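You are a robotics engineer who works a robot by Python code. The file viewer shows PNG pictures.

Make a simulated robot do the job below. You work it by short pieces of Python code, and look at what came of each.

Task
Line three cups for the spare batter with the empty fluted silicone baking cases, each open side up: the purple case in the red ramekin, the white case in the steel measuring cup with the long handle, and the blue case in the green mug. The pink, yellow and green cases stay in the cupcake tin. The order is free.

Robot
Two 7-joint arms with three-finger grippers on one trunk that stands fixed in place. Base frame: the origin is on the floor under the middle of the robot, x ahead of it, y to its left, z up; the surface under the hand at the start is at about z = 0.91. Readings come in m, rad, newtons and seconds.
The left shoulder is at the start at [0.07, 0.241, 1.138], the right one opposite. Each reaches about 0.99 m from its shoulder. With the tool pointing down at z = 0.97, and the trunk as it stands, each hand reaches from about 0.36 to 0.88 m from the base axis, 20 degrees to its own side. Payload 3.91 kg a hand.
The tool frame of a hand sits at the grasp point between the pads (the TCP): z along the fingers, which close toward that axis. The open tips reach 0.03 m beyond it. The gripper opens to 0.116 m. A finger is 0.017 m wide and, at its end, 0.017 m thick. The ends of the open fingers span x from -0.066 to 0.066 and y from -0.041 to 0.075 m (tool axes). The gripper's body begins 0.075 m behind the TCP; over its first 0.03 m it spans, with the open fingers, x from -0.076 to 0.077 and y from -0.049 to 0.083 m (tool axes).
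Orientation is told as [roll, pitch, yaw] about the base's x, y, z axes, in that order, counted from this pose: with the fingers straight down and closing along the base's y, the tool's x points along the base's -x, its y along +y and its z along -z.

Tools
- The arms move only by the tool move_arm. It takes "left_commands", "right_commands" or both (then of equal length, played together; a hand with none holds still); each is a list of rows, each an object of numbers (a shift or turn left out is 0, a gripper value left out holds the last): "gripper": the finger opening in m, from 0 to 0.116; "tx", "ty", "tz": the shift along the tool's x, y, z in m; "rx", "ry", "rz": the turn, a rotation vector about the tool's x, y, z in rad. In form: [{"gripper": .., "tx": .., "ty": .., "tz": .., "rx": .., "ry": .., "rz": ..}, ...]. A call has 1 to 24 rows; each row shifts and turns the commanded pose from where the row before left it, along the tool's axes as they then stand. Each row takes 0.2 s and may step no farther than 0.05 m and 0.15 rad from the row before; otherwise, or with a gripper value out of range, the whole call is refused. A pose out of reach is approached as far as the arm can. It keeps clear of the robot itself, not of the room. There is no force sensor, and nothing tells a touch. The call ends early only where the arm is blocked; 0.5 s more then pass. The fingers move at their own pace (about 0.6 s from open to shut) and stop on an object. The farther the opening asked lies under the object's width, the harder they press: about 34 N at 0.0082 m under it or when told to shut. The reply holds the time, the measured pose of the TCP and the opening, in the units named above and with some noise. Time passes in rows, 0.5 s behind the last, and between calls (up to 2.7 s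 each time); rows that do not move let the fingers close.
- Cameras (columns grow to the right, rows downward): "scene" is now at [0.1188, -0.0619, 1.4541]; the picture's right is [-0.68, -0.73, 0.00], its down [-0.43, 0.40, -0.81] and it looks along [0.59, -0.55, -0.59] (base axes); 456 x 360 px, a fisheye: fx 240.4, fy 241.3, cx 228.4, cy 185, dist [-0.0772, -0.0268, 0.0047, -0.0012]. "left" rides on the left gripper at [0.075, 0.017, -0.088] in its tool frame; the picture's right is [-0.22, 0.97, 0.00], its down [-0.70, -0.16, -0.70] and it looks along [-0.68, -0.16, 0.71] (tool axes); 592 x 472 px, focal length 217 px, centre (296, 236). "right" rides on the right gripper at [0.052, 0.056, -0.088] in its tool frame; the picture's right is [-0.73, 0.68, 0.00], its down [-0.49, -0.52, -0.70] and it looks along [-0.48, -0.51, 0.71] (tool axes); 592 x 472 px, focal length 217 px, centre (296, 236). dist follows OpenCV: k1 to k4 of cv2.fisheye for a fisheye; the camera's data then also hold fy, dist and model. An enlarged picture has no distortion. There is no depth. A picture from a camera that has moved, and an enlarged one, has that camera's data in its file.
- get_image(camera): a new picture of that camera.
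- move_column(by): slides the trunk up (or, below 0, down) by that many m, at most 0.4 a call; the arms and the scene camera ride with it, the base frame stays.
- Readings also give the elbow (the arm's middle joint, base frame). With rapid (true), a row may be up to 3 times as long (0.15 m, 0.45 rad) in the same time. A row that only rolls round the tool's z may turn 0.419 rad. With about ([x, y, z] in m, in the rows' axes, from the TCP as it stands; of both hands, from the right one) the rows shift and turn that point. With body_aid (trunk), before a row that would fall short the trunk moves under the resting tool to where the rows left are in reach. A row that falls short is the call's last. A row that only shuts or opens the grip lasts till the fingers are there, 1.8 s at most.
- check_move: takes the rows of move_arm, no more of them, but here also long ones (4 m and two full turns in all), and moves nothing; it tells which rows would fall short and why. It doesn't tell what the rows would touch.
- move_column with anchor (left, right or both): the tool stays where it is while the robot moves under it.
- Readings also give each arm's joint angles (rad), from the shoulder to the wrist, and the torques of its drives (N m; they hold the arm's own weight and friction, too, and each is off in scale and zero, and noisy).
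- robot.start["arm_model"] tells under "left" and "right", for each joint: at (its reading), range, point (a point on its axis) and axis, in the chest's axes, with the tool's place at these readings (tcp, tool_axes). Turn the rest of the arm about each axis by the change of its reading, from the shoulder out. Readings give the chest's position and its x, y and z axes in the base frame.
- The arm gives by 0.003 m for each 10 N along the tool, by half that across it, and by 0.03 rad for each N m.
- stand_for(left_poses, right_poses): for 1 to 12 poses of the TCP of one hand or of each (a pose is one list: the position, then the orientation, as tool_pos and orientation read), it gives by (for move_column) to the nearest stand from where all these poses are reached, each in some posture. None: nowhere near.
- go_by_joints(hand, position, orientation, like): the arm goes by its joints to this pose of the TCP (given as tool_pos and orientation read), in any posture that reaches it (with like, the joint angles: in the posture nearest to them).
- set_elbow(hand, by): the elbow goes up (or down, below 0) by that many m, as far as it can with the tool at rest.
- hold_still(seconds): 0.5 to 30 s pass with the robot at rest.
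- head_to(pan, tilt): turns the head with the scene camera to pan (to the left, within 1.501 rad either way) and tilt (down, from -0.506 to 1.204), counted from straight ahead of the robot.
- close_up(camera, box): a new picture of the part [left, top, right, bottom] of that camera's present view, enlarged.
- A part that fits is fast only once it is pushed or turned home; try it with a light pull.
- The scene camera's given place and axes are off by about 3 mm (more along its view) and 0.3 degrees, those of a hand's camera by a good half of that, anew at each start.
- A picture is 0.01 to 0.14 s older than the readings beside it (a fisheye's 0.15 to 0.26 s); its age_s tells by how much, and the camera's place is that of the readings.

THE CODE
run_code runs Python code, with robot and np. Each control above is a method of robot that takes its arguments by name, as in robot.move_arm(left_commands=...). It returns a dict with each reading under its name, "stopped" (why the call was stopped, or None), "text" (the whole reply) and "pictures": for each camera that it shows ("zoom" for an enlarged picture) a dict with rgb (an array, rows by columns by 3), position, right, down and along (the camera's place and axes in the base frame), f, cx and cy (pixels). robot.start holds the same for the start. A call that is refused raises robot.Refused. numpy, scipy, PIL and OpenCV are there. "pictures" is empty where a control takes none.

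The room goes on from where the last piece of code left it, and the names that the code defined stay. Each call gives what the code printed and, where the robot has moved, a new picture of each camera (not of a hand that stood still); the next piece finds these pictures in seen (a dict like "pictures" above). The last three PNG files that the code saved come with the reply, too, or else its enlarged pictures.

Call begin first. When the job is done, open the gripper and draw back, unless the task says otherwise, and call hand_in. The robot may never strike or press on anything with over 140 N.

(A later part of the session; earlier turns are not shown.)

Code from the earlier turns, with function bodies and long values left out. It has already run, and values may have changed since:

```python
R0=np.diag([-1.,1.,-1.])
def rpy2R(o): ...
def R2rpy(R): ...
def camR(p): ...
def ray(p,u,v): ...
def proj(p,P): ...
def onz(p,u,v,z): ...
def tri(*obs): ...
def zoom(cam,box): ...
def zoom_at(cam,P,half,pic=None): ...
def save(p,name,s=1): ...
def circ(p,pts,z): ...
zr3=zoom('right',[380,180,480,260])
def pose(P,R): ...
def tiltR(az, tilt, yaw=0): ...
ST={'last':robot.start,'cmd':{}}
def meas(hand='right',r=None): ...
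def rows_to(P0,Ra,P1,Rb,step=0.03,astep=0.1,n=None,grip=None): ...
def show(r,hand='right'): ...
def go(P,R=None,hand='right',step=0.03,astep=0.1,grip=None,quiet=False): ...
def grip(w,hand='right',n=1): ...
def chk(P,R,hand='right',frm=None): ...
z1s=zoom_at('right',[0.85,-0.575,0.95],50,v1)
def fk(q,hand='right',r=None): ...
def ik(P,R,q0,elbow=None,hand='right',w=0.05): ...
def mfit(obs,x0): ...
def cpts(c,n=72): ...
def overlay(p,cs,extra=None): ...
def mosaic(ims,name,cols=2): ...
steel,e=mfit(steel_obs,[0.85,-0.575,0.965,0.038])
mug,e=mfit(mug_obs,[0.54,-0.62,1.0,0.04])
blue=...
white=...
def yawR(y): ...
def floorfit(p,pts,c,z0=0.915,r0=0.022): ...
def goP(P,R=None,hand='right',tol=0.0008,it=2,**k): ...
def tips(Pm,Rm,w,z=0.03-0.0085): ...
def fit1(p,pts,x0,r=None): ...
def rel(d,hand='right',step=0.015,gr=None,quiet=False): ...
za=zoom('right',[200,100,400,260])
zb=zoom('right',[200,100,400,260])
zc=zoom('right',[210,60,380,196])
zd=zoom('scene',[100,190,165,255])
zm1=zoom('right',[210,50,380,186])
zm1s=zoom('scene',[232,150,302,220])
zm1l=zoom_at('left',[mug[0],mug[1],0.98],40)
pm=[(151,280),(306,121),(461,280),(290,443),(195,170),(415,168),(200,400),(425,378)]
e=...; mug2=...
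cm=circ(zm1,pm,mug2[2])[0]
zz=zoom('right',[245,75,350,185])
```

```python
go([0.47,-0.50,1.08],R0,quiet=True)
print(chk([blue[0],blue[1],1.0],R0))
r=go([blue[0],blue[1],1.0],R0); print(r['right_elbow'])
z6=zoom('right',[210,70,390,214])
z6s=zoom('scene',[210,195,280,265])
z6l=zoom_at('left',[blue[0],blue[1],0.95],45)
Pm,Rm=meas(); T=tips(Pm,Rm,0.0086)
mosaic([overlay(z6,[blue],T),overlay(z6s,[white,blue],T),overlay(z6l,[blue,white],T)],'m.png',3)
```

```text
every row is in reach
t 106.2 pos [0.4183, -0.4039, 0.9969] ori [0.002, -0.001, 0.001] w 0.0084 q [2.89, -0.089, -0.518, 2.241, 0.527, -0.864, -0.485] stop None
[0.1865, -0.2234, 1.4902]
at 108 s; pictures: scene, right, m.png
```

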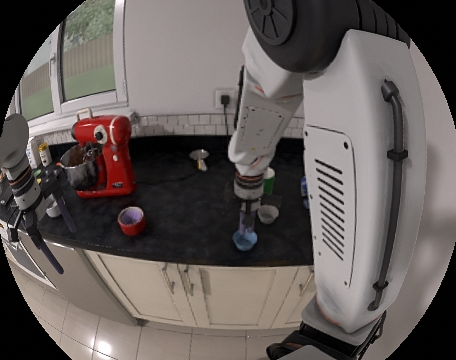

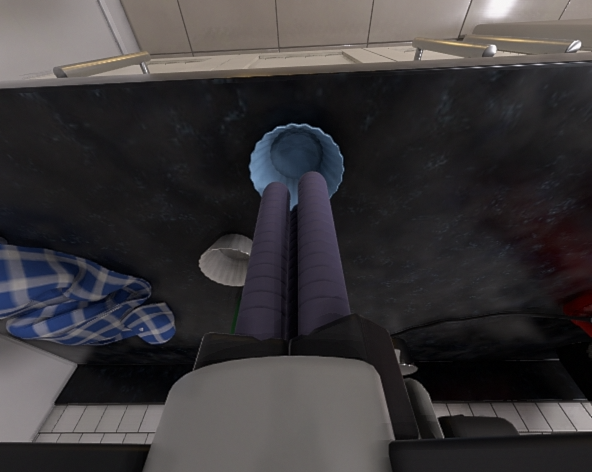

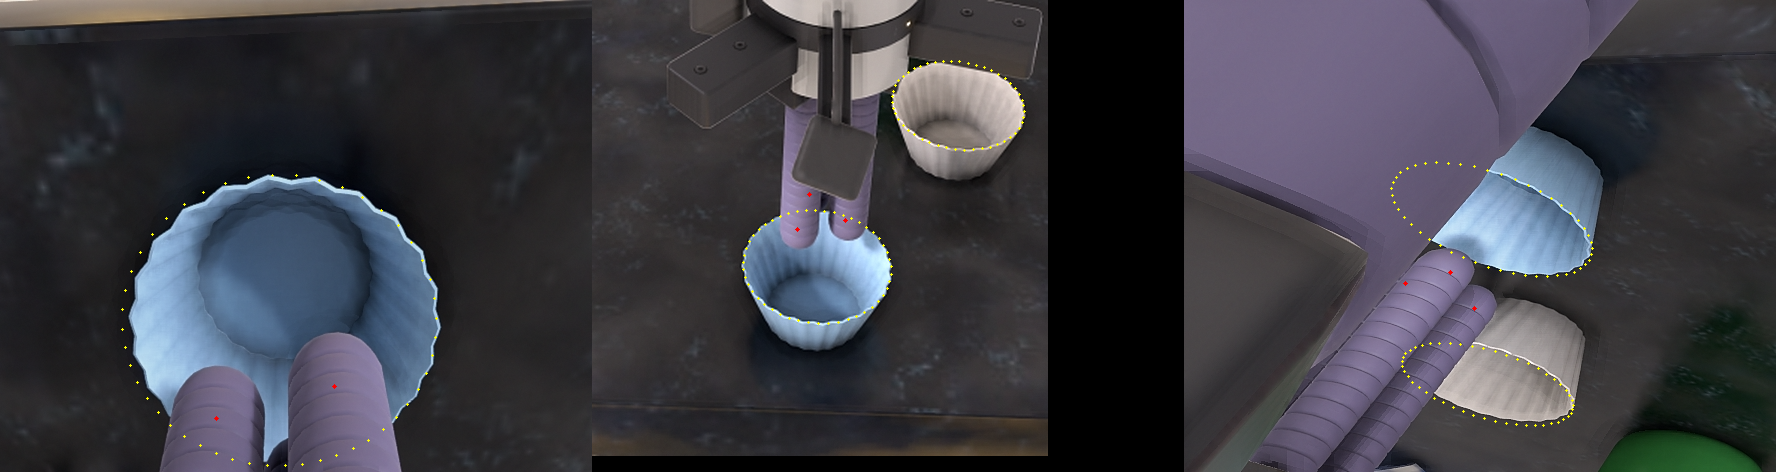

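```python
c,e=fit1(z6,[(129,317),(134,353),(135,277),(153,240),(184,209),(268,176),(315,178),(361,191),(398,215),(423,249),(436,287),(440,327),(435,362),(147,388)],blue,0.034);print(c,e)
Pm,Rm=meas()
dz=(c[2]+0.005)-Pm[2]; print(dz)
rel([c[0]-Pm[0],c[1]-Pm[1],-0.02],step=0.01)
rel([0,0,dz+0.02+0.007],step=0.008)
z7=zoom('right',[210,110,390,254])
z7s=zoom('scene',[215,205,275,265])
Pm,Rm=meas(); T=tips(Pm,Rm,0.0086)
mosaic([overlay(z7,[c],T),overlay(z7s,[c],T)],'m.png',2)
```

```text
[ 0.4187 -0.404   0.9411  0.034 ] 0.0004330078235341289
-0.05084000778638664
t 110.7 pos [0.4177, -0.4057, 0.9768] ori [0.002, -0.001, 0.001] w 0.0084 q [2.855, -0.063, -0.51, 2.251, 0.517, -0.801, -0.511] stop None
t 111.7 pos [0.418, -0.4055, 0.9537] ori [0.002, -0.001, 0.001] w 0.0084 q [2.812, -0.033, -0.497, 2.26, 0.508, -0.726, -0.539] stop None
at 113 s; pictures: scene, right, m.png
```

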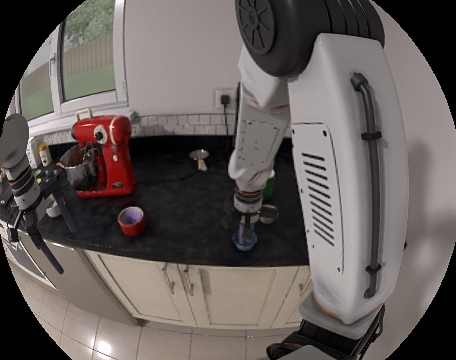

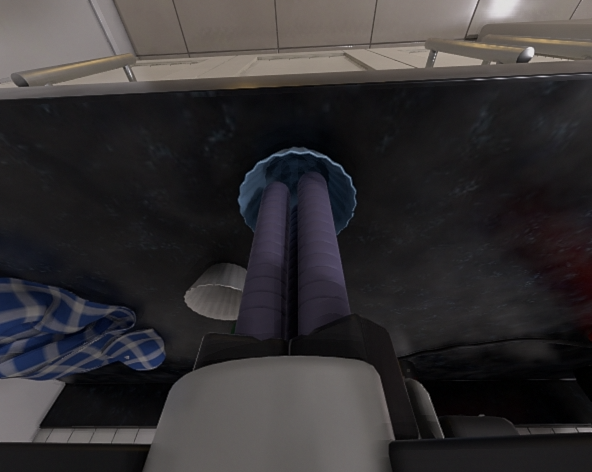

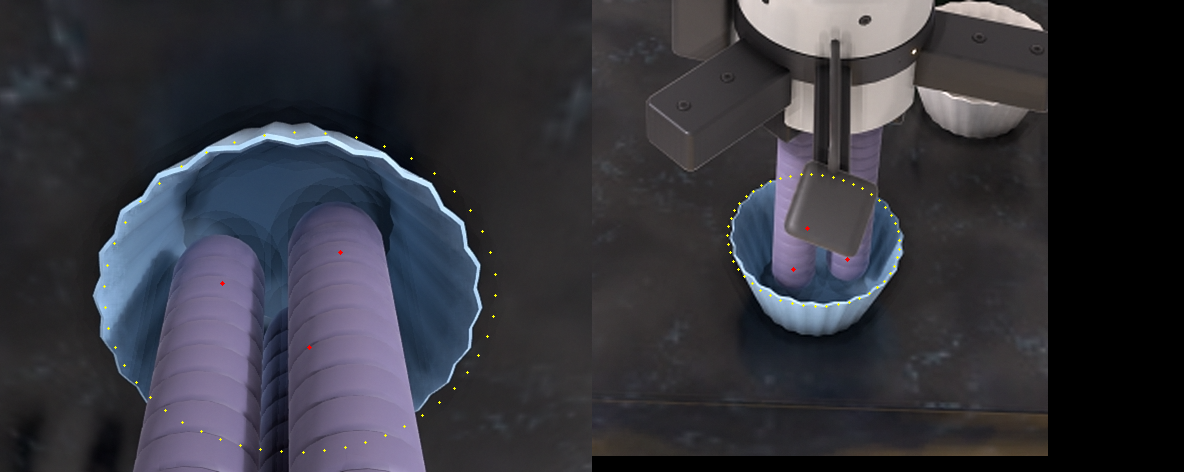

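```python
rel([0,0,-0.0075],step=0.004)
grip(0.019,n=2)
zgb=ST['last']['right_tool_pos'][2]
rel([0,0,0.03],step=0.007)
z8=zoom('right',[220,130,375,254]); Pb,Rb=meas()
z8s=zoom('scene',[215,198,275,258])
z8l=zoom_at('left',[blue[0],blue[1],0.96],40)
mosaic([z8['rgb'],z8s['rgb'],z8l['rgb']],'m.png',3)
```

```text
t 115.2 pos [0.4178, -0.4058, 0.9469] ori [0.002, -0.001, 0.001] w 0.0084 q [2.798, -0.023, -0.494, 2.264, 0.504, -0.702, -0.55] stop None
t 116.4 pos [0.4173, -0.4048, 0.9473] ori [0.002, -0.001, 0.001] w 0.015 q [2.8, -0.023, -0.494, 2.262, 0.504, -0.703, -0.548] stop None
t 117.9 pos [0.4169, -0.4049, 0.9759] ori [0.002, -0.001, 0.001] w 0.015 q [2.85, -0.072, -0.515, 2.251, 0.534, -0.803, -0.525] stop None
at 118 s; pictures: scene, right, m.png
```

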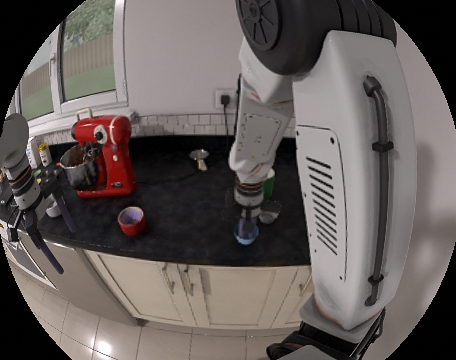

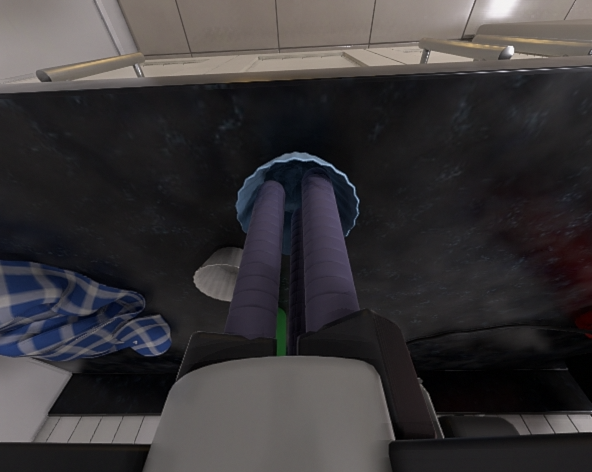

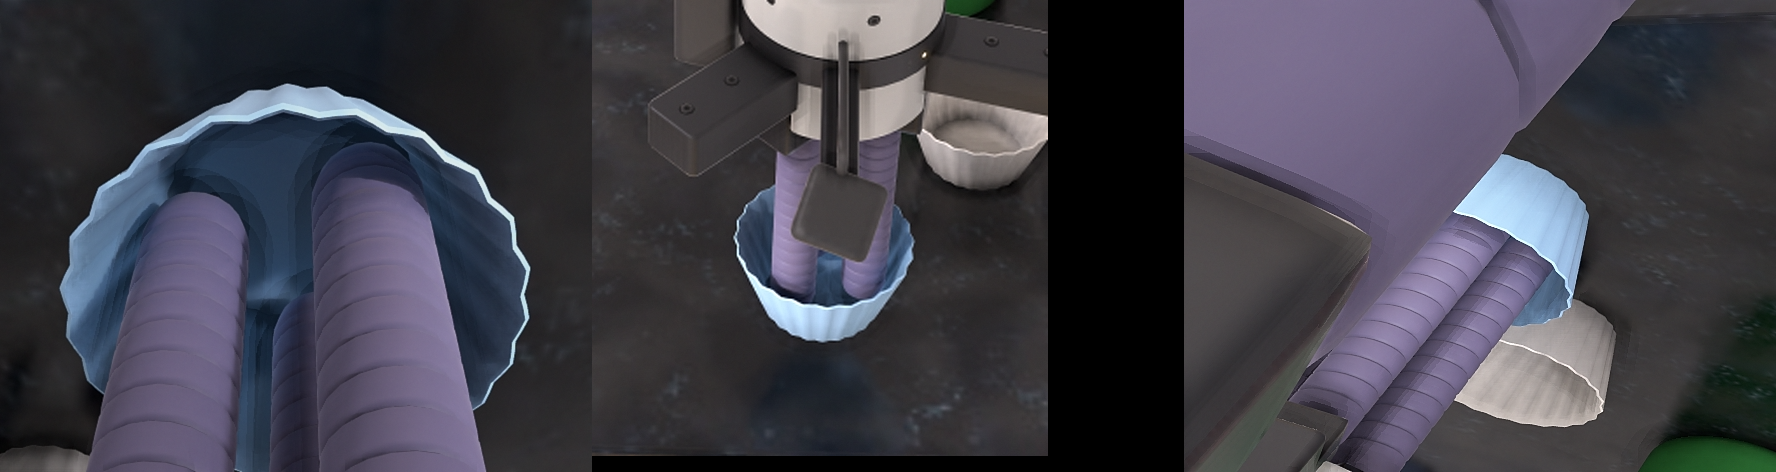

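```python
pb=[(60,289),(70,238),(99,188),(147,147),(286,104),(364,113),(431,138),(483,176),(516,221),(530,268),(527,319),(513,366),(487,404),(67,335),(85,381)]
cb,e=fit1(z8,pb,[*Pb,0.034],0.034); print(cb,e); offb=Rb.T@(cb[:3]-Pb); print('rim centre in tool',offb)
rel([0.01,-0.02,0.05],step=0.02)
go([0.47,-0.50,1.075],R0,quiet=True,step=0.025)
r=go([0.541,-0.619,1.07],R0,step=0.025)
zm=zoom('right',[200,80,400,240]); Pm,Rm=meas()
zms=zoom('scene',[232,135,302,205])
zml=zoom_at('left',[mug[0],mug[1],1.01],40)
cc=np.r_[Pm+Rm@offb,0.034]
mosaic([overlay(zm,[mug2,cc]),overlay(zms,[mug2,cc]),overlay(zml,[mug2,cc])],'m.png',3)
```

```text
[ 0.4166 -0.4064  0.9696  0.034 ] 0.00040205605975080633
rim centre in tool [ 0.0003 -0.0015  0.0063]
t 118.9 pos [0.427, -0.427, 1.0279] ori [0.004, -0.001, 0.001] w 0.015 q [2.909, -0.084, -0.565, 2.162, 0.527, -0.981, -0.459] stop None
t 122.1 pos [0.5387, -0.6201, 1.0697] ori [-0.003, -0.007, 0.0] w 0.015 q [2.62, 0.284, -0.677, 1.422, 0.518, -1.342, -0.396] stop None
at 122 s; pictures: scene, right, m.png
```

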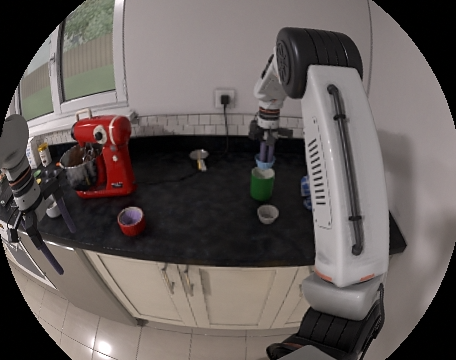

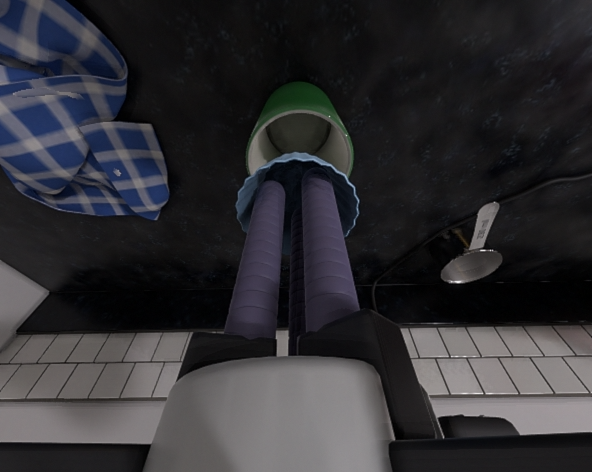

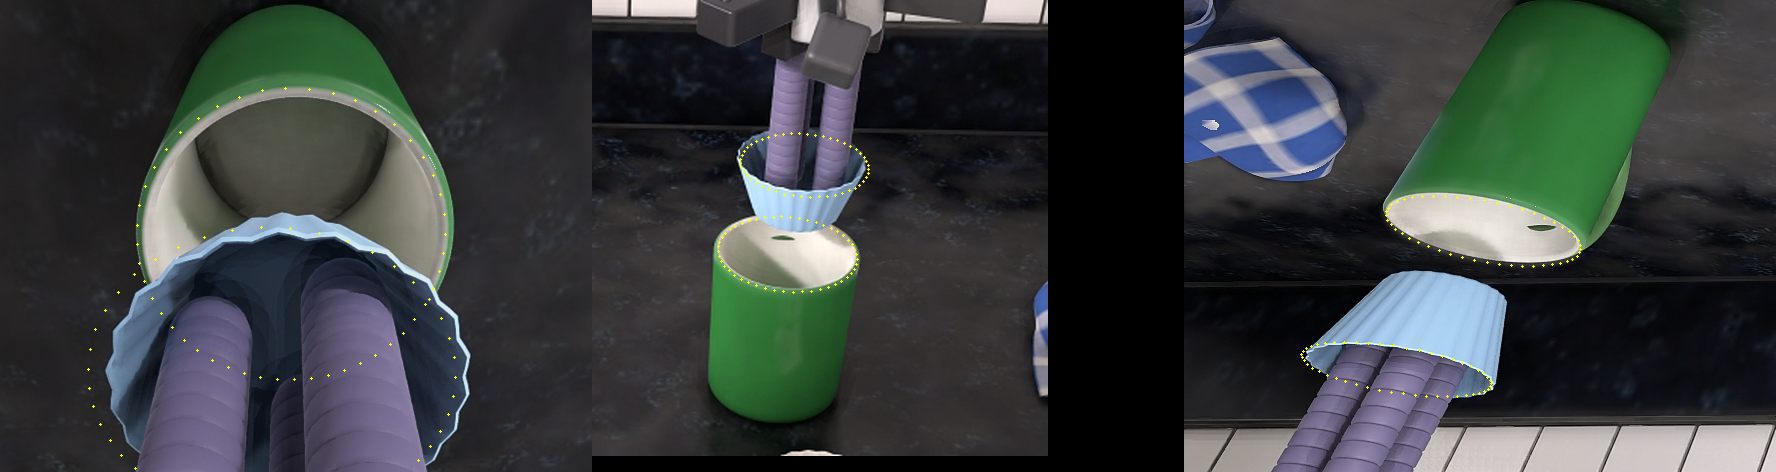

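```python
cb_cam=camR(z8)@(cb[:3]-z8['position'])
def held(p,cam_c): return np.r_[p['position']+camR(p).T@cam_c,0.034]
pmm=[(143,225),(446,225),(292,87),(190,125),(400,128),(153,280),(437,278)]
cm,e=circ(zm,pmm,mug2[2]); cc=held(zm,cb_cam); print(cm,e,cc, cm[:2]-cc[:2])
print(fit1(zm,pmm,mug2,0.0377))
d=cm[:2]-cc[:2]
rel([d[0],d[1],-0.02],step=0.007)
rel([0,0,-0.025],step=0.006)
zm=zoom('right',[210,110,390,254]); Pm,Rm=meas()
zms=zoom('scene',[238,143,298,203])
zml=zoom_at('left',[mug[0],mug[1],1.01],35)
mosaic([zm['rgb'],zms['rgb'],zml['rgb']],'m.png',3)
```

```text
[ 0.5417 -0.6177  0.0375] 0.0003663333744899702 [ 0.5409 -0.6198  1.0634  0.034 ] [0.0008 0.0021]
(array([ 0.542 , -0.618 ,  1.0055,  0.0377]), np.float64(0.00036792895617052124))
t 123.1 pos [0.5402, -0.6182, 1.048] ori [-0.003, -0.005, 0.001] w 0.015 q [2.601, 0.288, -0.667, 1.45, 0.506, -1.286, -0.417] stop None
t 124.6 pos [0.5397, -0.6188, 1.0246] ori [-0.001, -0.005, 0.001] w 0.015 q [2.566, 0.295, -0.667, 1.466, 0.513, -1.234, -0.452] stop None
at 125 s; pictures: scene, right, m.png
```

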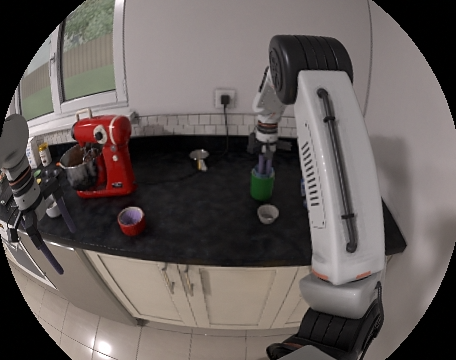

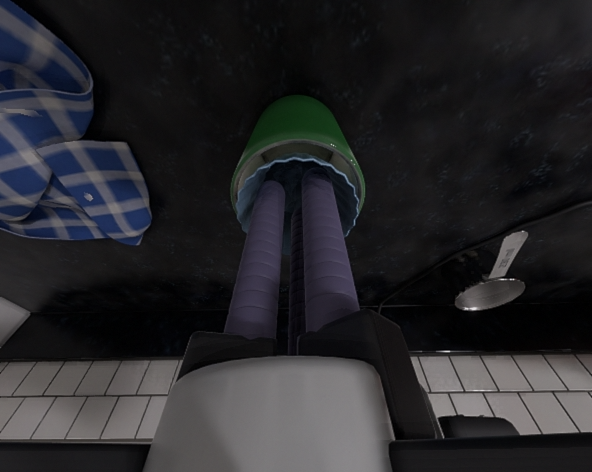

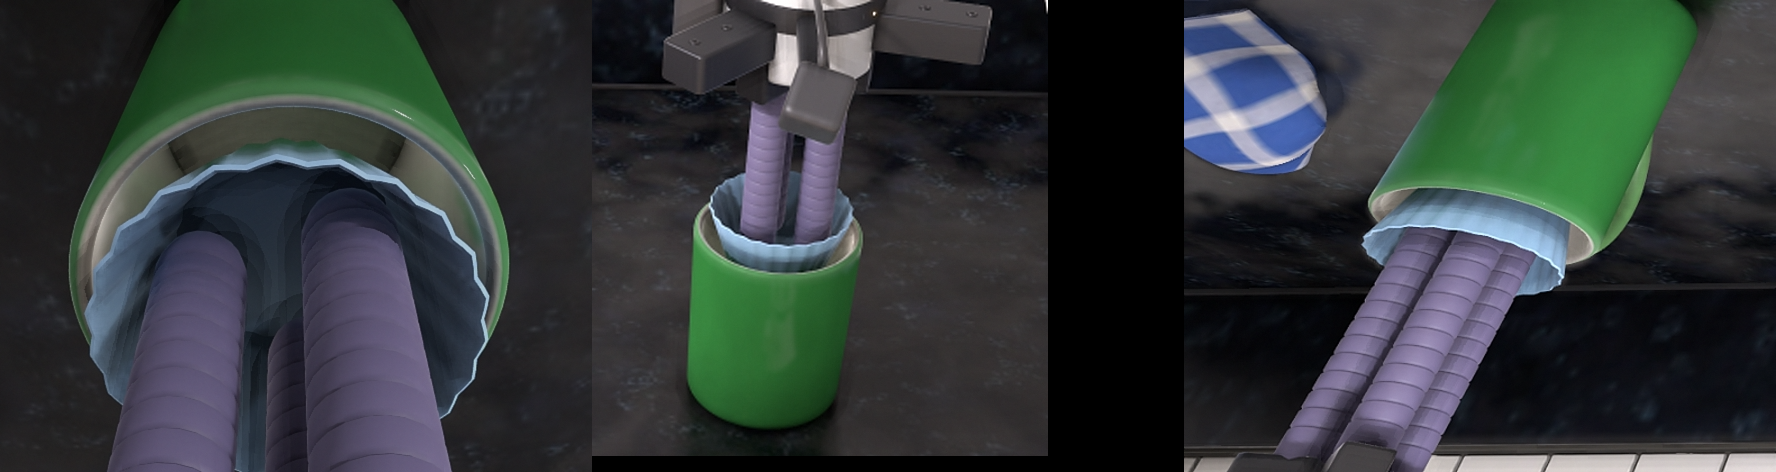

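```python
pmm=[(76,268),(501,258),(288,94),(150,143),(430,141),(100,195),(480,192),(215,107),(365,107)]
cm,e=fit1(zm,pmm,mug2,0.0376); cc=held(zm,cb_cam); print(cm,e,cc, cm[:3]-cc[:3])
print(circ(zm,pmm,mug2[2]))
d=cm[:2]-cc[:2]; d=np.clip(d,-0.002,0.002)
rel([d[0],d[1],-0.008],step=0.004)
zm_a=zoom('right',[210,110,390,254])
rel([0,0,-0.008],step=0.003)
zm=zoom('right',[210,110,390,254]); Pm,Rm=meas()
zms=zoom('scene',[238,143,298,203])
mosaic([zm_a['rgb'],zm['rgb'],zms['rgb']],'m.png',3)
```

```text
[ 0.54   -0.6179  1.0074  0.0376] 0.0003122541459115863 [ 0.5399 -0.6184  1.0183  0.034 ] [ 0.      0.0005 -0.0108]
(array([ 0.5405, -0.6185,  0.038 ]), np.float64(0.0003158299554173183))
t 125.6 pos [0.5404, -0.6178, 1.017] ori [-0.001, -0.005, -0.001] w 0.015 q [2.557, 0.297, -0.661, 1.475, 0.51, -1.213, -0.457] stop None
t 126.5 pos [0.5406, -0.6154, 1.0085] ori [-0.001, -0.005, -0.001] w 0.015 q [2.548, 0.304, -0.656, 1.482, 0.506, -1.194, -0.466] stop None
at 127 s; pictures: scene, right, m.png
```

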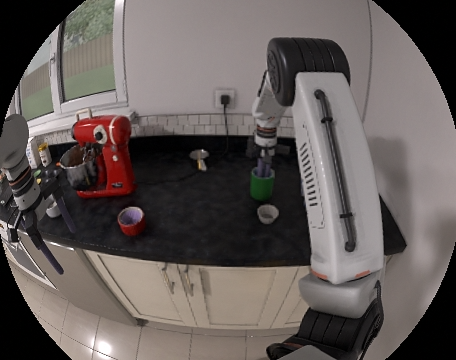

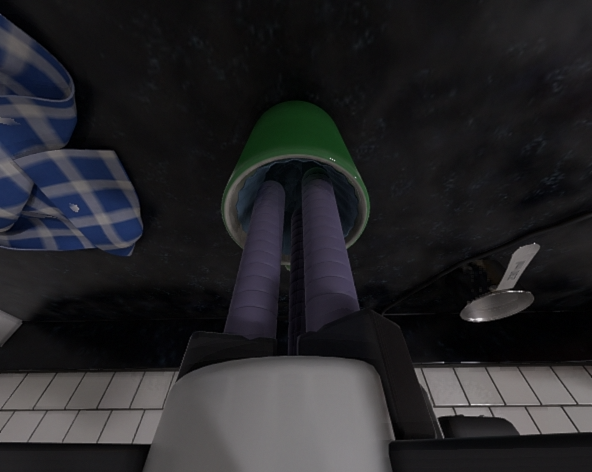

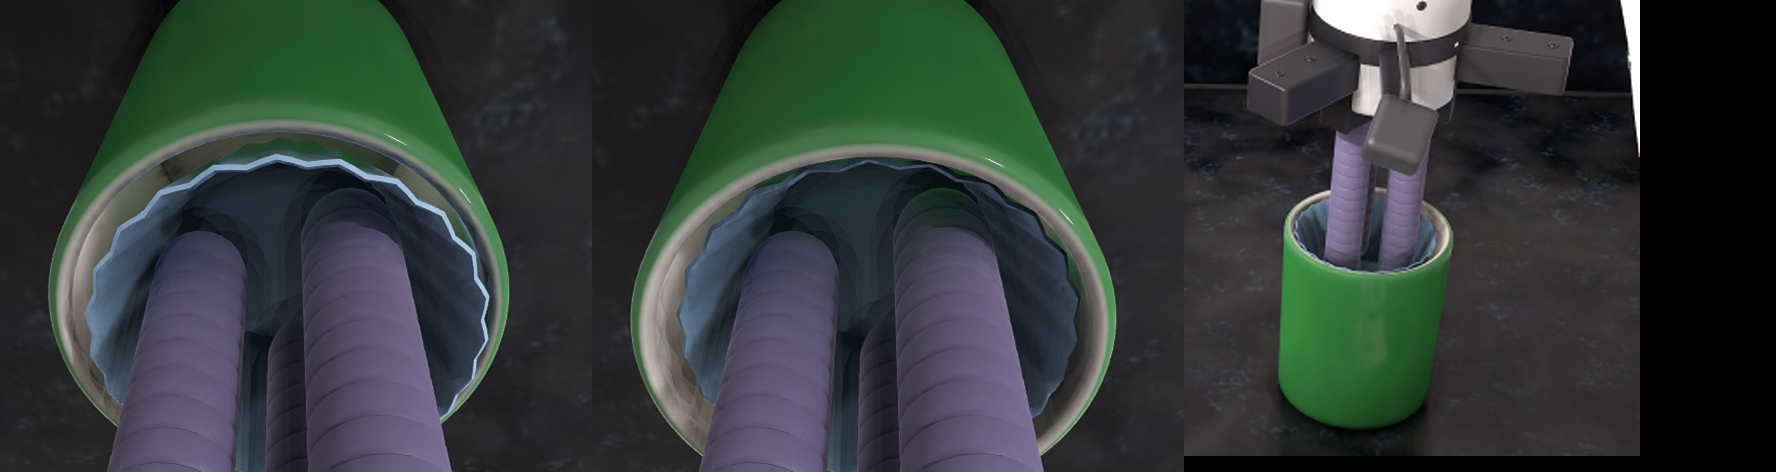

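```python
rel([-0.0005,-0.0005,-0.018],step=0.003)
zm_a=zoom('right',[200,120,400,280])
rel([0,0,-0.018],step=0.003)
zm=zoom('right',[200,120,400,280]); Pm,Rm=meas()
zms=zoom('scene',[238,143,298,203])
mosaic([zm_a['rgb'],zm['rgb'],zms['rgb']],'m.png',3)
```

```text
t 128.2 pos [0.5398, -0.6186, 0.9903] ori [-0.001, -0.005, -0.001] w 0.015 q [2.529, 0.314, -0.649, 1.494, 0.496, -1.15, -0.485] stop None
t 130.0 pos [0.5402, -0.6189, 0.971] ori [-0.001, -0.003, 0.001] w 0.015 q [2.503, 0.33, -0.639, 1.499, 0.487, -1.11, -0.503] stop None
at 130 s; pictures: scene, right, m.png
```

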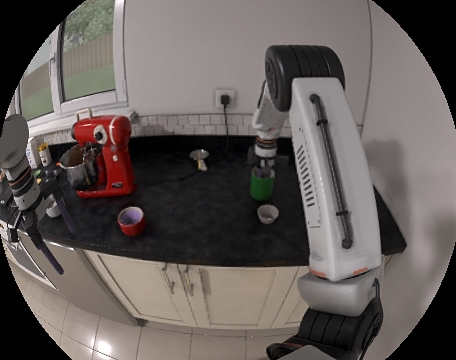

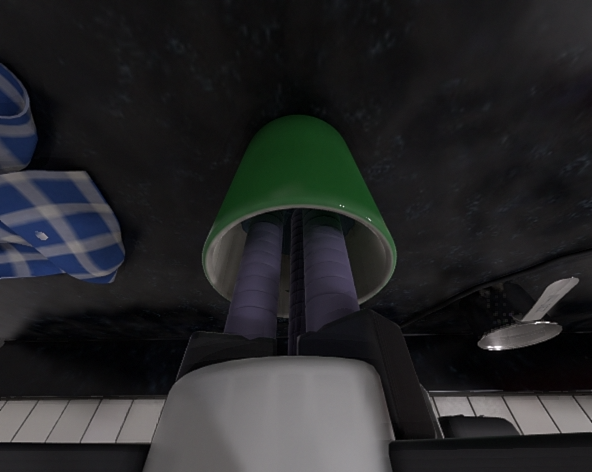

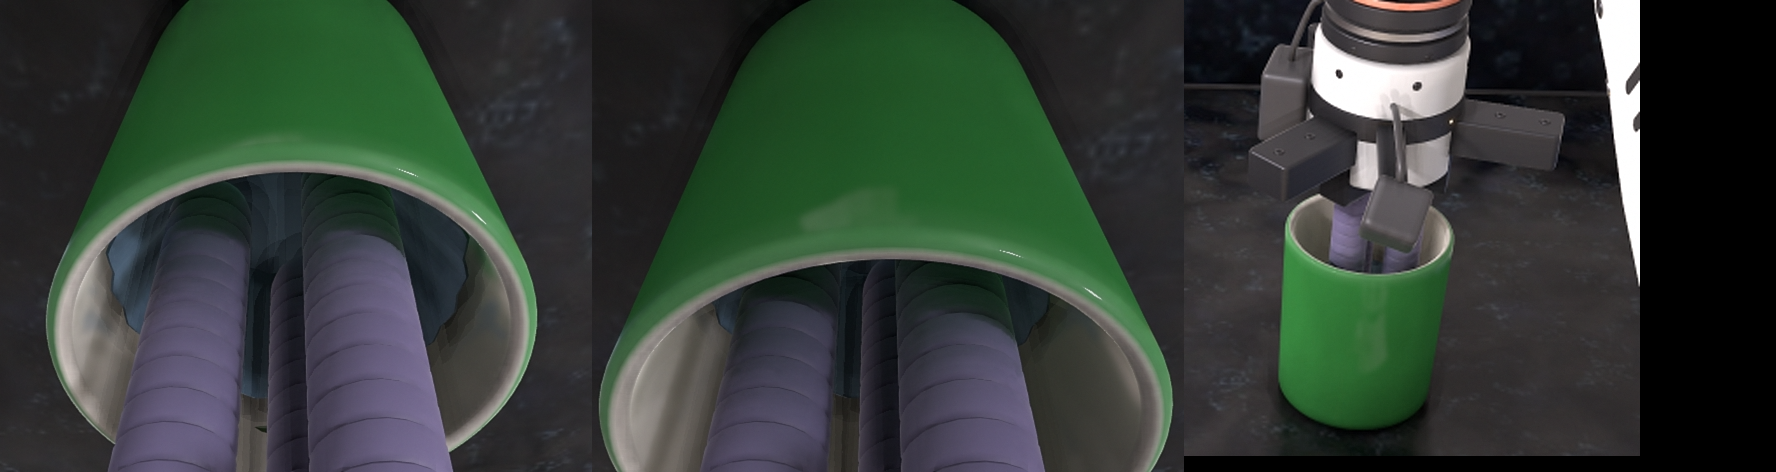

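```python
print(ST['last']['right_joint torques'])
r=rel([0,0,-0.007],step=0.002); print(r['right_joint torques'])
zm_a=zoom('right',[200,160,400,320])
r=rel([0,0,-0.006],step=0.002); print(r['right_joint torques'])
zm=zoom('right',[200,160,400,320]); Pm,Rm=meas()
zms=zoom('scene',[238,143,298,203])
mosaic([zm_a['rgb'],zm['rgb'],zms['rgb']],'m.png',3)
```

```text
[21.68, -12.26, -0.9, -9.71, -0.11, -0.04, 0.01]
t 131.1 pos [0.5402, -0.618, 0.9642] ori [-0.001, -0.005, -0.001] w 0.015 q [2.494, 0.333, -0.634, 1.504, 0.485, -1.093, -0.51] stop None
[21.15, -12.3, -0.69, -10.32, -0.11, -0.13, 0.04]
t 132.1 pos [0.5393, -0.618, 0.9587] ori [-0.001, -0.003, -0.001] w 0.015 q [2.487, 0.339, -0.63, 1.506, 0.482, -1.08, -0.515] stop None
[21.4, -11.99, -1.0, -10.04, -0.13, -0.04, 0.0]
at 132 s; pictures: scene, right, m.png
```

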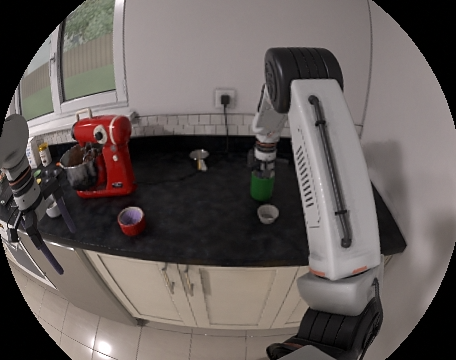

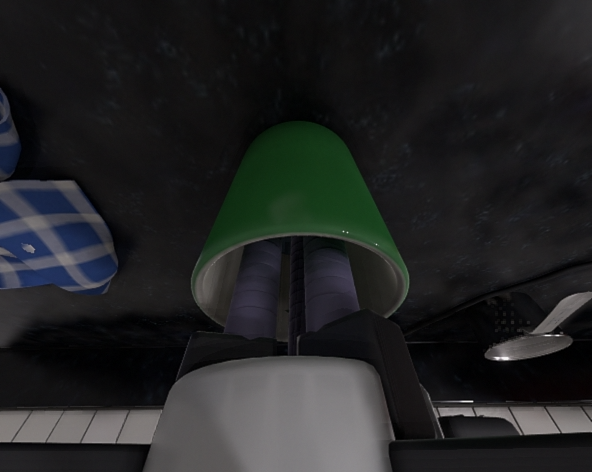

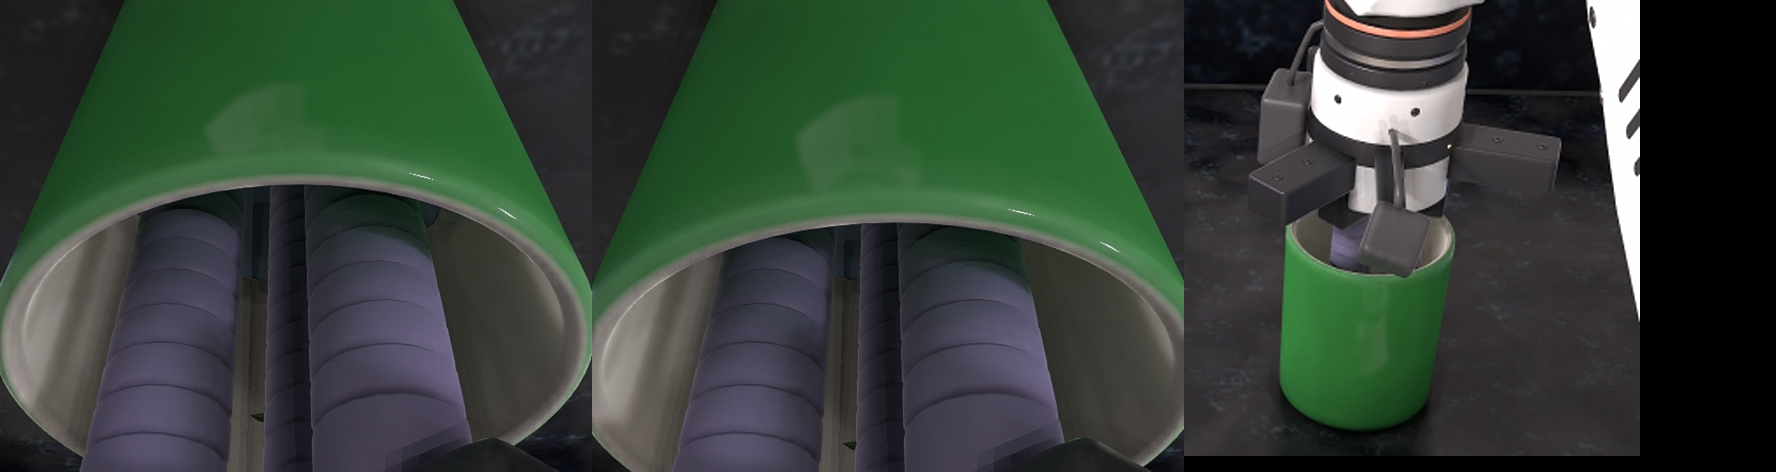

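```python
r=rel([0,0,-0.003],step=0.0015); print(r['right_joint torques'])
zm_a=zoom('right',[200,160,400,320])
grip(0.0)
zm_b=zoom('right',[200,160,400,320])
rel([0,0,0.04],step=0.008)
rel([0,0,0.12],step=0.02)
rel([0.012,-0.012,0.0],step=0.02)
zm=zoom('right',[235,55,365,185])
zms=zoom('scene',[238,143,298,203])
mosaic([zm_a['rgb'],zm_b['rgb'],zm['rgb'],zms['rgb']],'m.png',2)
```

```text
t 133.0 pos [0.5411, -0.6174, 0.9551] ori [-0.001, -0.005, -0.001] w 0.015 q [2.482, 0.34, -0.628, 1.506, 0.482, -1.075, -0.515] stop None
[21.48, -11.72, -0.79, -10.12, -0.11, -0.06, 0.04]
t 138.2 pos [0.5412, -0.6175, 0.9551] ori [0.002, -0.004, -0.001] w 0.0084 q [2.48, 0.342, -0.628, 1.503, 0.482, -1.08, -0.513] stop None
t 140.4 pos [0.5396, -0.6194, 0.9958] ori [0.002, -0.004, 0.001] w 0.0084 q [2.529, 0.311, -0.658, 1.484, 0.51, -1.173, -0.485] stop None
t 142.4 pos [0.5408, -0.6187, 1.117] ori [0.002, -0.004, 0.001] w 0.0084 q [2.656, 0.271, -0.681, 1.353, 0.55, -1.48, -0.326] stop None
t 143.4 pos [0.5527, -0.6284, 1.1152] ori [0.002, -0.004, -0.001] w 0.0084 q [2.623, 0.298, -0.67, 1.285, 0.559, -1.51, -0.312] stop None
at 144 s; pictures: scene, right, m.png
```

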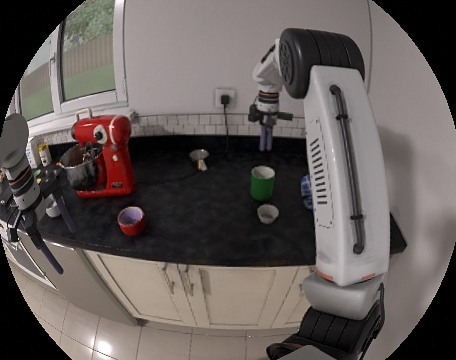

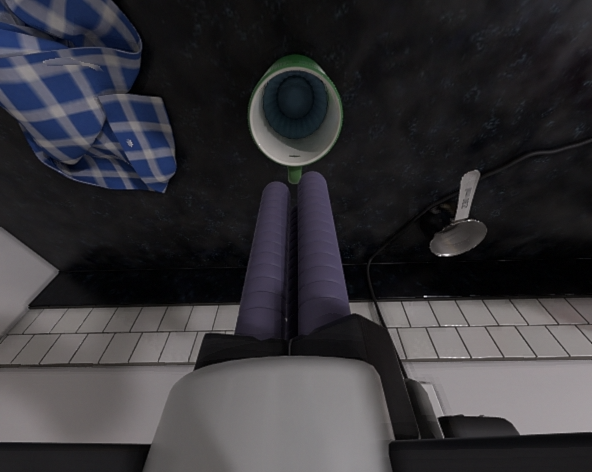

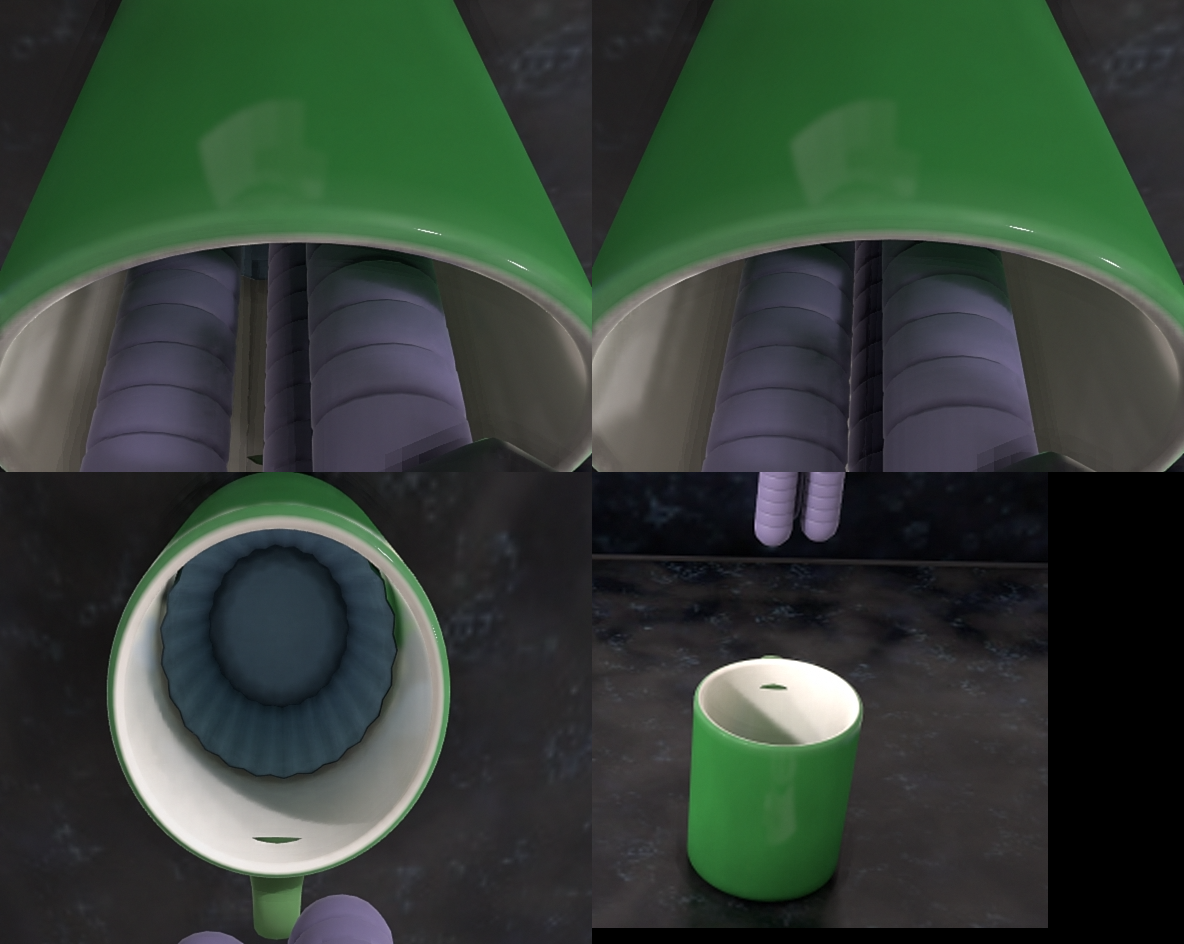

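```python
print('blue in mug',fit1(zm,[(161,165),(397,168),(285,304),(200,268),(360,265),(175,115),(383,110)],[0.541,-0.618,0.95,0.034]))
vv=robot.get_image(camera='right')['pictures']['right']
zh=zoom('right',[400,155,530,270]); zhs=zoom('scene',[172,130,232,190])
mosaic([overlay(zh,[steel]),overlay(zhs,[steel])],'m.png')
print(tri((z1s,283,123),(zr3,314,79)))
az=np.arctan2(steel[1]+0.2406,steel[0]-0.0705);print(np.degrees(az))
for t in (18,20,22,24,26,28):
    R=tiltR(az,np.radians(t)); P=np.array([steel[0],steel[1],0.922])-0.037*R[:,2]
    print(t,P,chk(P,R))
```

```text
blue in mug (array([ 0.5427, -0.6189,  0.9419,  0.034 ]), np.float64(0.0004595317610719962))
(array([ 0.7454, -0.5193,  0.9598]), [np.float64(0.0001654315825069536), np.float64(0.00016543158250709013)])
-23.29735090187142
18 [ 0.845  -0.5741  0.9572] right hand would fall short: row 12 (row 12: the arm is stretched; short by 0.019 m and 0.017 rad; no clear posture reaches the last pose from here; it does with the tool turned by [-0.017, -0.524, 0.07] rad about the base axes; with body_aid the robot looks for a place from which the rows are in reach)
20 [ 0.8439 -0.5736  0.9568] every row is in reach
22 [ 0.8428 -0.5732  0.9563] every row is in reach
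24 [ 0.8417 -0.5727  0.9558] every row is in reach
26 [ 0.8406 -0.5722  0.9553] every row is in reach
28 [ 0.8396 -0.5718  0.9547] every row is in reach
at 149 s; pictures: scene, m.png
```

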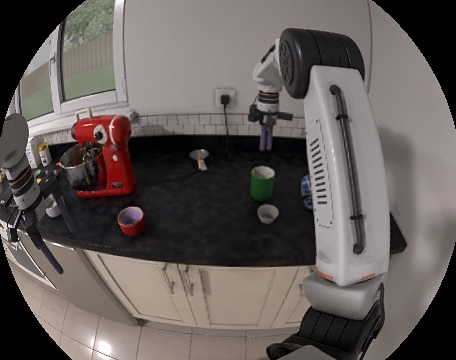

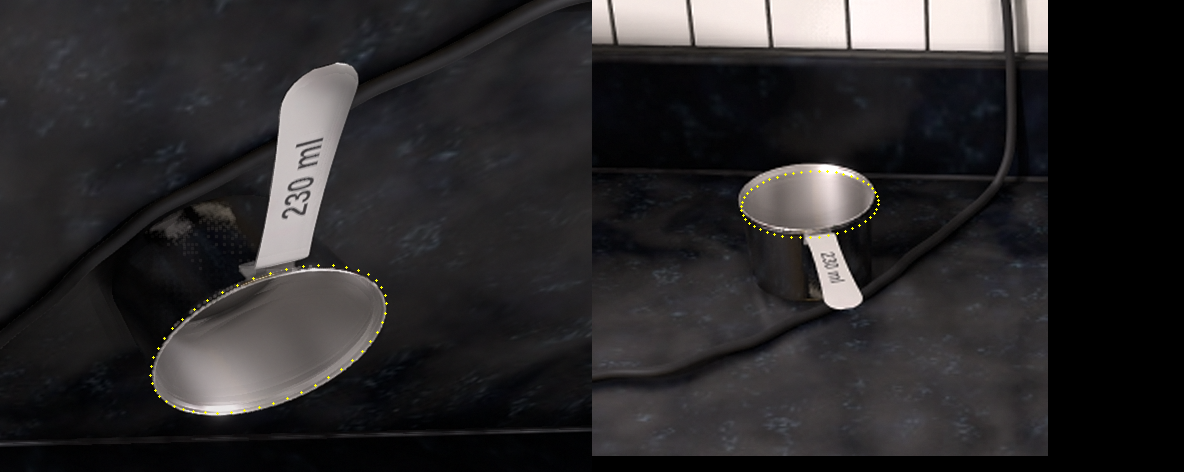

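```python
yw=az+np.radians(30)
Rg=tiltR(az,np.radians(13),yw); u_az=np.array([np.cos(az),np.sin(az),0])
Pg=np.array([white[0],white[1],0.9263])+0.0016*u_az-0.0215*Rg[:,2]; print(Pg)
Ph=Pg+[0,0,0.05]
go(Ph+[0,0,0.09],Rg,quiet=True)
print(chk(Pg,Rg))
r=go(Ph,Rg,step=0.02); print(r['right_elbow'])
z6=zoom('right',[210,50,390,194])
z6s=zoom('scene',[235,175,305,245])
z6l=zoom_at('left',[white[0],white[1],0.95],40)
Pm,Rm=meas(); T=tips(Pm,Rm,0.0086)
mosaic([overlay(z6,[white],T),overlay(z6s,[white],T),overlay(z6l,[white],T)],'m.png',3)
```

```text
[ 0.4392 -0.5342  0.9472]
every row is in reach
t 154.6 pos [0.4397, -0.5342, 0.9989] ori [-0.109, -0.197, 0.127] w 0.0084 q [2.754, -0.01, -0.803, 2.122, 0.831, -0.724, -1.164] stop None
[0.2305, -0.2606, 1.4743]
at 156 s; pictures: scene, right, m.png
```

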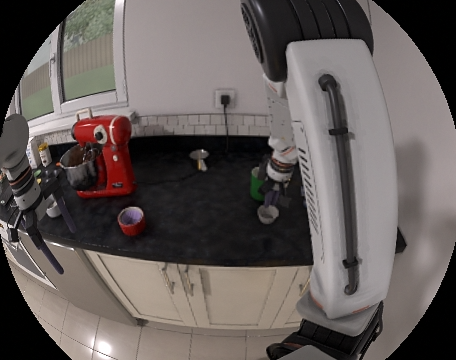

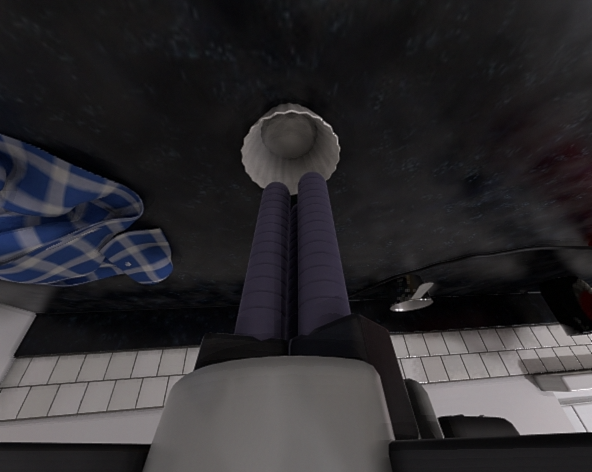

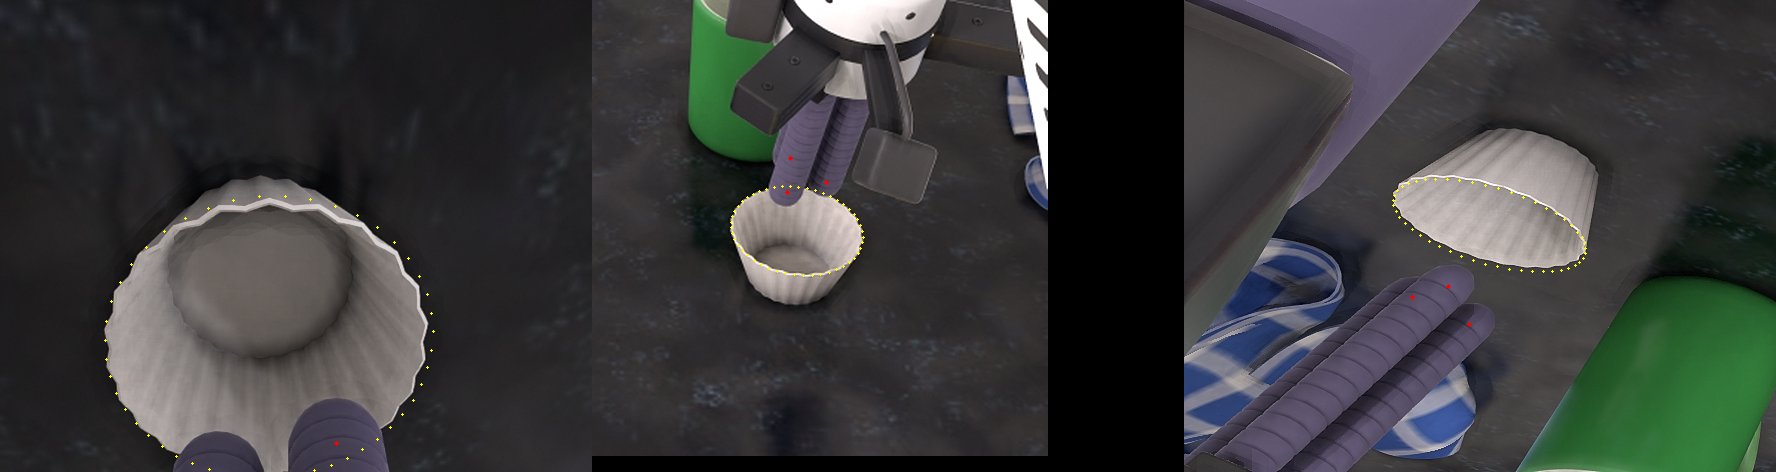

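```python
c,e=fit1(z6,[(104,327),(114,289),(137,255),(172,227),(218,205),(269,198),(321,203),(367,223),(401,251),(420,287),(428,324),(424,359),(412,392),(392,420),(107,364),(120,398),(140,427)],white,0.034);print(c,e)
def camTCP(p,R): return p['position']+camR(p).T@cb_cam-0.0055*R[:,2]
Pm,Rm=meas(); Pc=camTCP(z6,Rm); print(Pm,Pc)
Pg2=np.array([c[0],c[1],c[2]-0.0155])+0.0016*u_az-0.0215*Rm[:,2]; d=Pg2-Pc; print(Pg2,d)
rel([d[0],d[1],-0.02],step=0.01)
rel([0,0,d[2]+0.02+0.007],step=0.008)
z7=zoom('right',[210,100,390,244])
z7s=zoom('scene',[240,182,300,242])
z7l=zoom_at('left',[white[0],white[1],0.94],35)
Pm,Rm=meas(); T=tips(Pm,Rm,0.0086)
mosaic([overlay(z7,[c],T),overlay(z7s,[c],T),overlay(z7l,[c],T)],'m.png',3)
```

```text
[ 0.443  -0.5366  0.942   0.034 ] 0.00037906386834538064
[ 0.4397 -0.5342  0.9989] [ 0.4401 -0.5344  0.9995]
[ 0.44   -0.5355  0.9475] [-0.0001 -0.0011 -0.052 ]
t 159.1 pos [0.4416, -0.5355, 0.98] ori [-0.11, -0.195, 0.125] w 0.0084 q [2.735, 0.026, -0.784, 2.128, 0.829, -0.667, -1.197] stop None
t 160.5 pos [0.4406, -0.5351, 0.9547] ori [-0.11, -0.197, 0.129] w 0.0084 q [2.712, 0.075, -0.757, 2.138, 0.827, -0.586, -1.244] stop None
at 162 s; pictures: scene, right, m.png
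```

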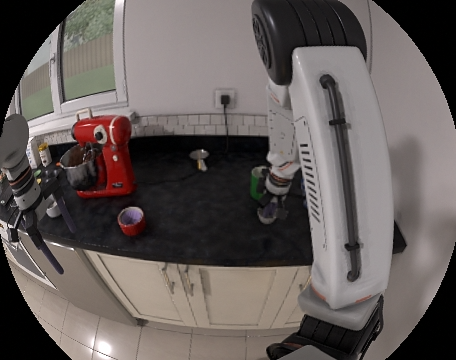

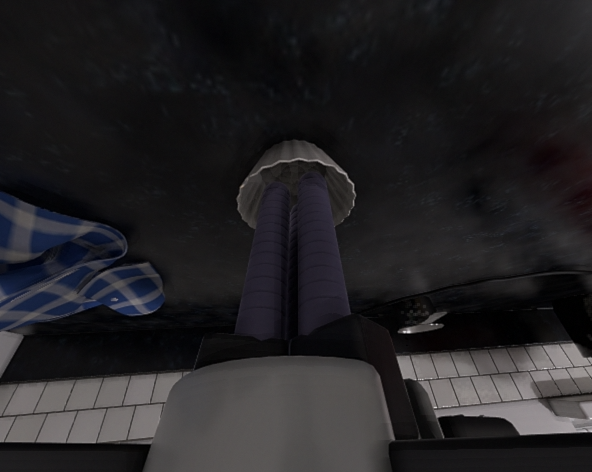

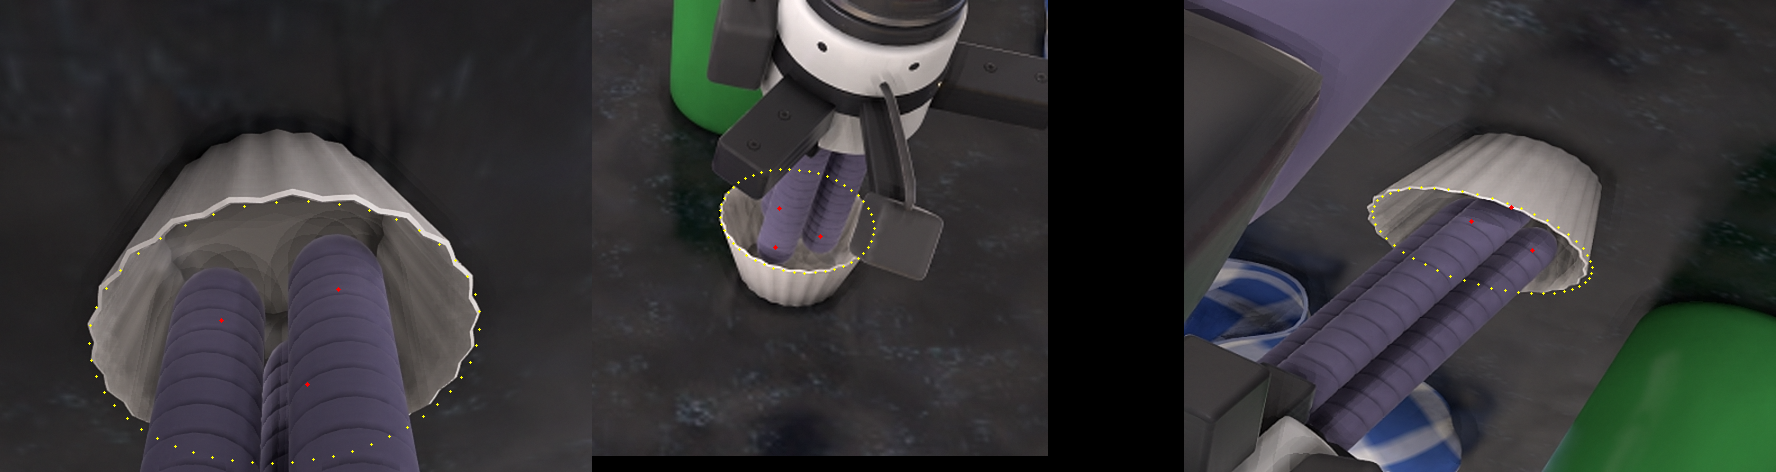

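```python
c2,e=fit1(z7,[(88,325),(99,287),(124,250),(163,219),(222,197),(292,189),(360,195),(416,214),(452,242),(473,276),(481,311),(476,347),(461,376),(92,361),(107,392)],c,0.034);print(c2,e)
Pm,Rm=meas(); Pc=camTCP(z7,Rm)
Pg2=np.array([c2[0],c2[1],c2[2]-0.0155])+0.0016*u_az-0.0215*Rm[:,2]; d=Pg2-Pc; print(d)
d[:2]=np.clip(d[:2],-0.002,0.002); d[2]=np.clip(d[2],-0.008,-0.005)
rel(d,step=0.003)
za=zoom('right',[210,110,390,254])
grip(0.019,n=2)
zb=zoom('right',[210,110,390,254]); Pw0,Rw0=meas()
rel([0,0,0.012],step=0.004)
z8w=zoom('right',[210,110,390,254]); Pw,Rw=meas()
z8l=zoom_at('left',[white[0],white[1],0.94],35)
mosaic([za['rgb'],zb['rgb'],z8w['rgb'],z8l['rgb']],'m.png',2)
```

```text
[ 0.4414 -0.5352  0.9419  0.034 ] 0.00047428377021487
[-0.0014  0.0007 -0.0067]
t 165.0 pos [0.4396, -0.5344, 0.9466] ori [-0.11, -0.197, 0.129] w 0.0084 q [2.707, 0.087, -0.749, 2.145, 0.826, -0.562, -1.26] stop None
t 170.9 pos [0.4396, -0.5341, 0.9467] ori [-0.11, -0.197, 0.127] w 0.015 q [2.707, 0.089, -0.749, 2.145, 0.826, -0.564, -1.258] stop None
t 172.2 pos [0.4395, -0.5336, 0.9592] ori [-0.11, -0.197, 0.129] w 0.015 q [2.716, 0.059, -0.764, 2.142, 0.834, -0.606, -1.241] stop None
at 172 s; pictures: scene, right, m.png
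```

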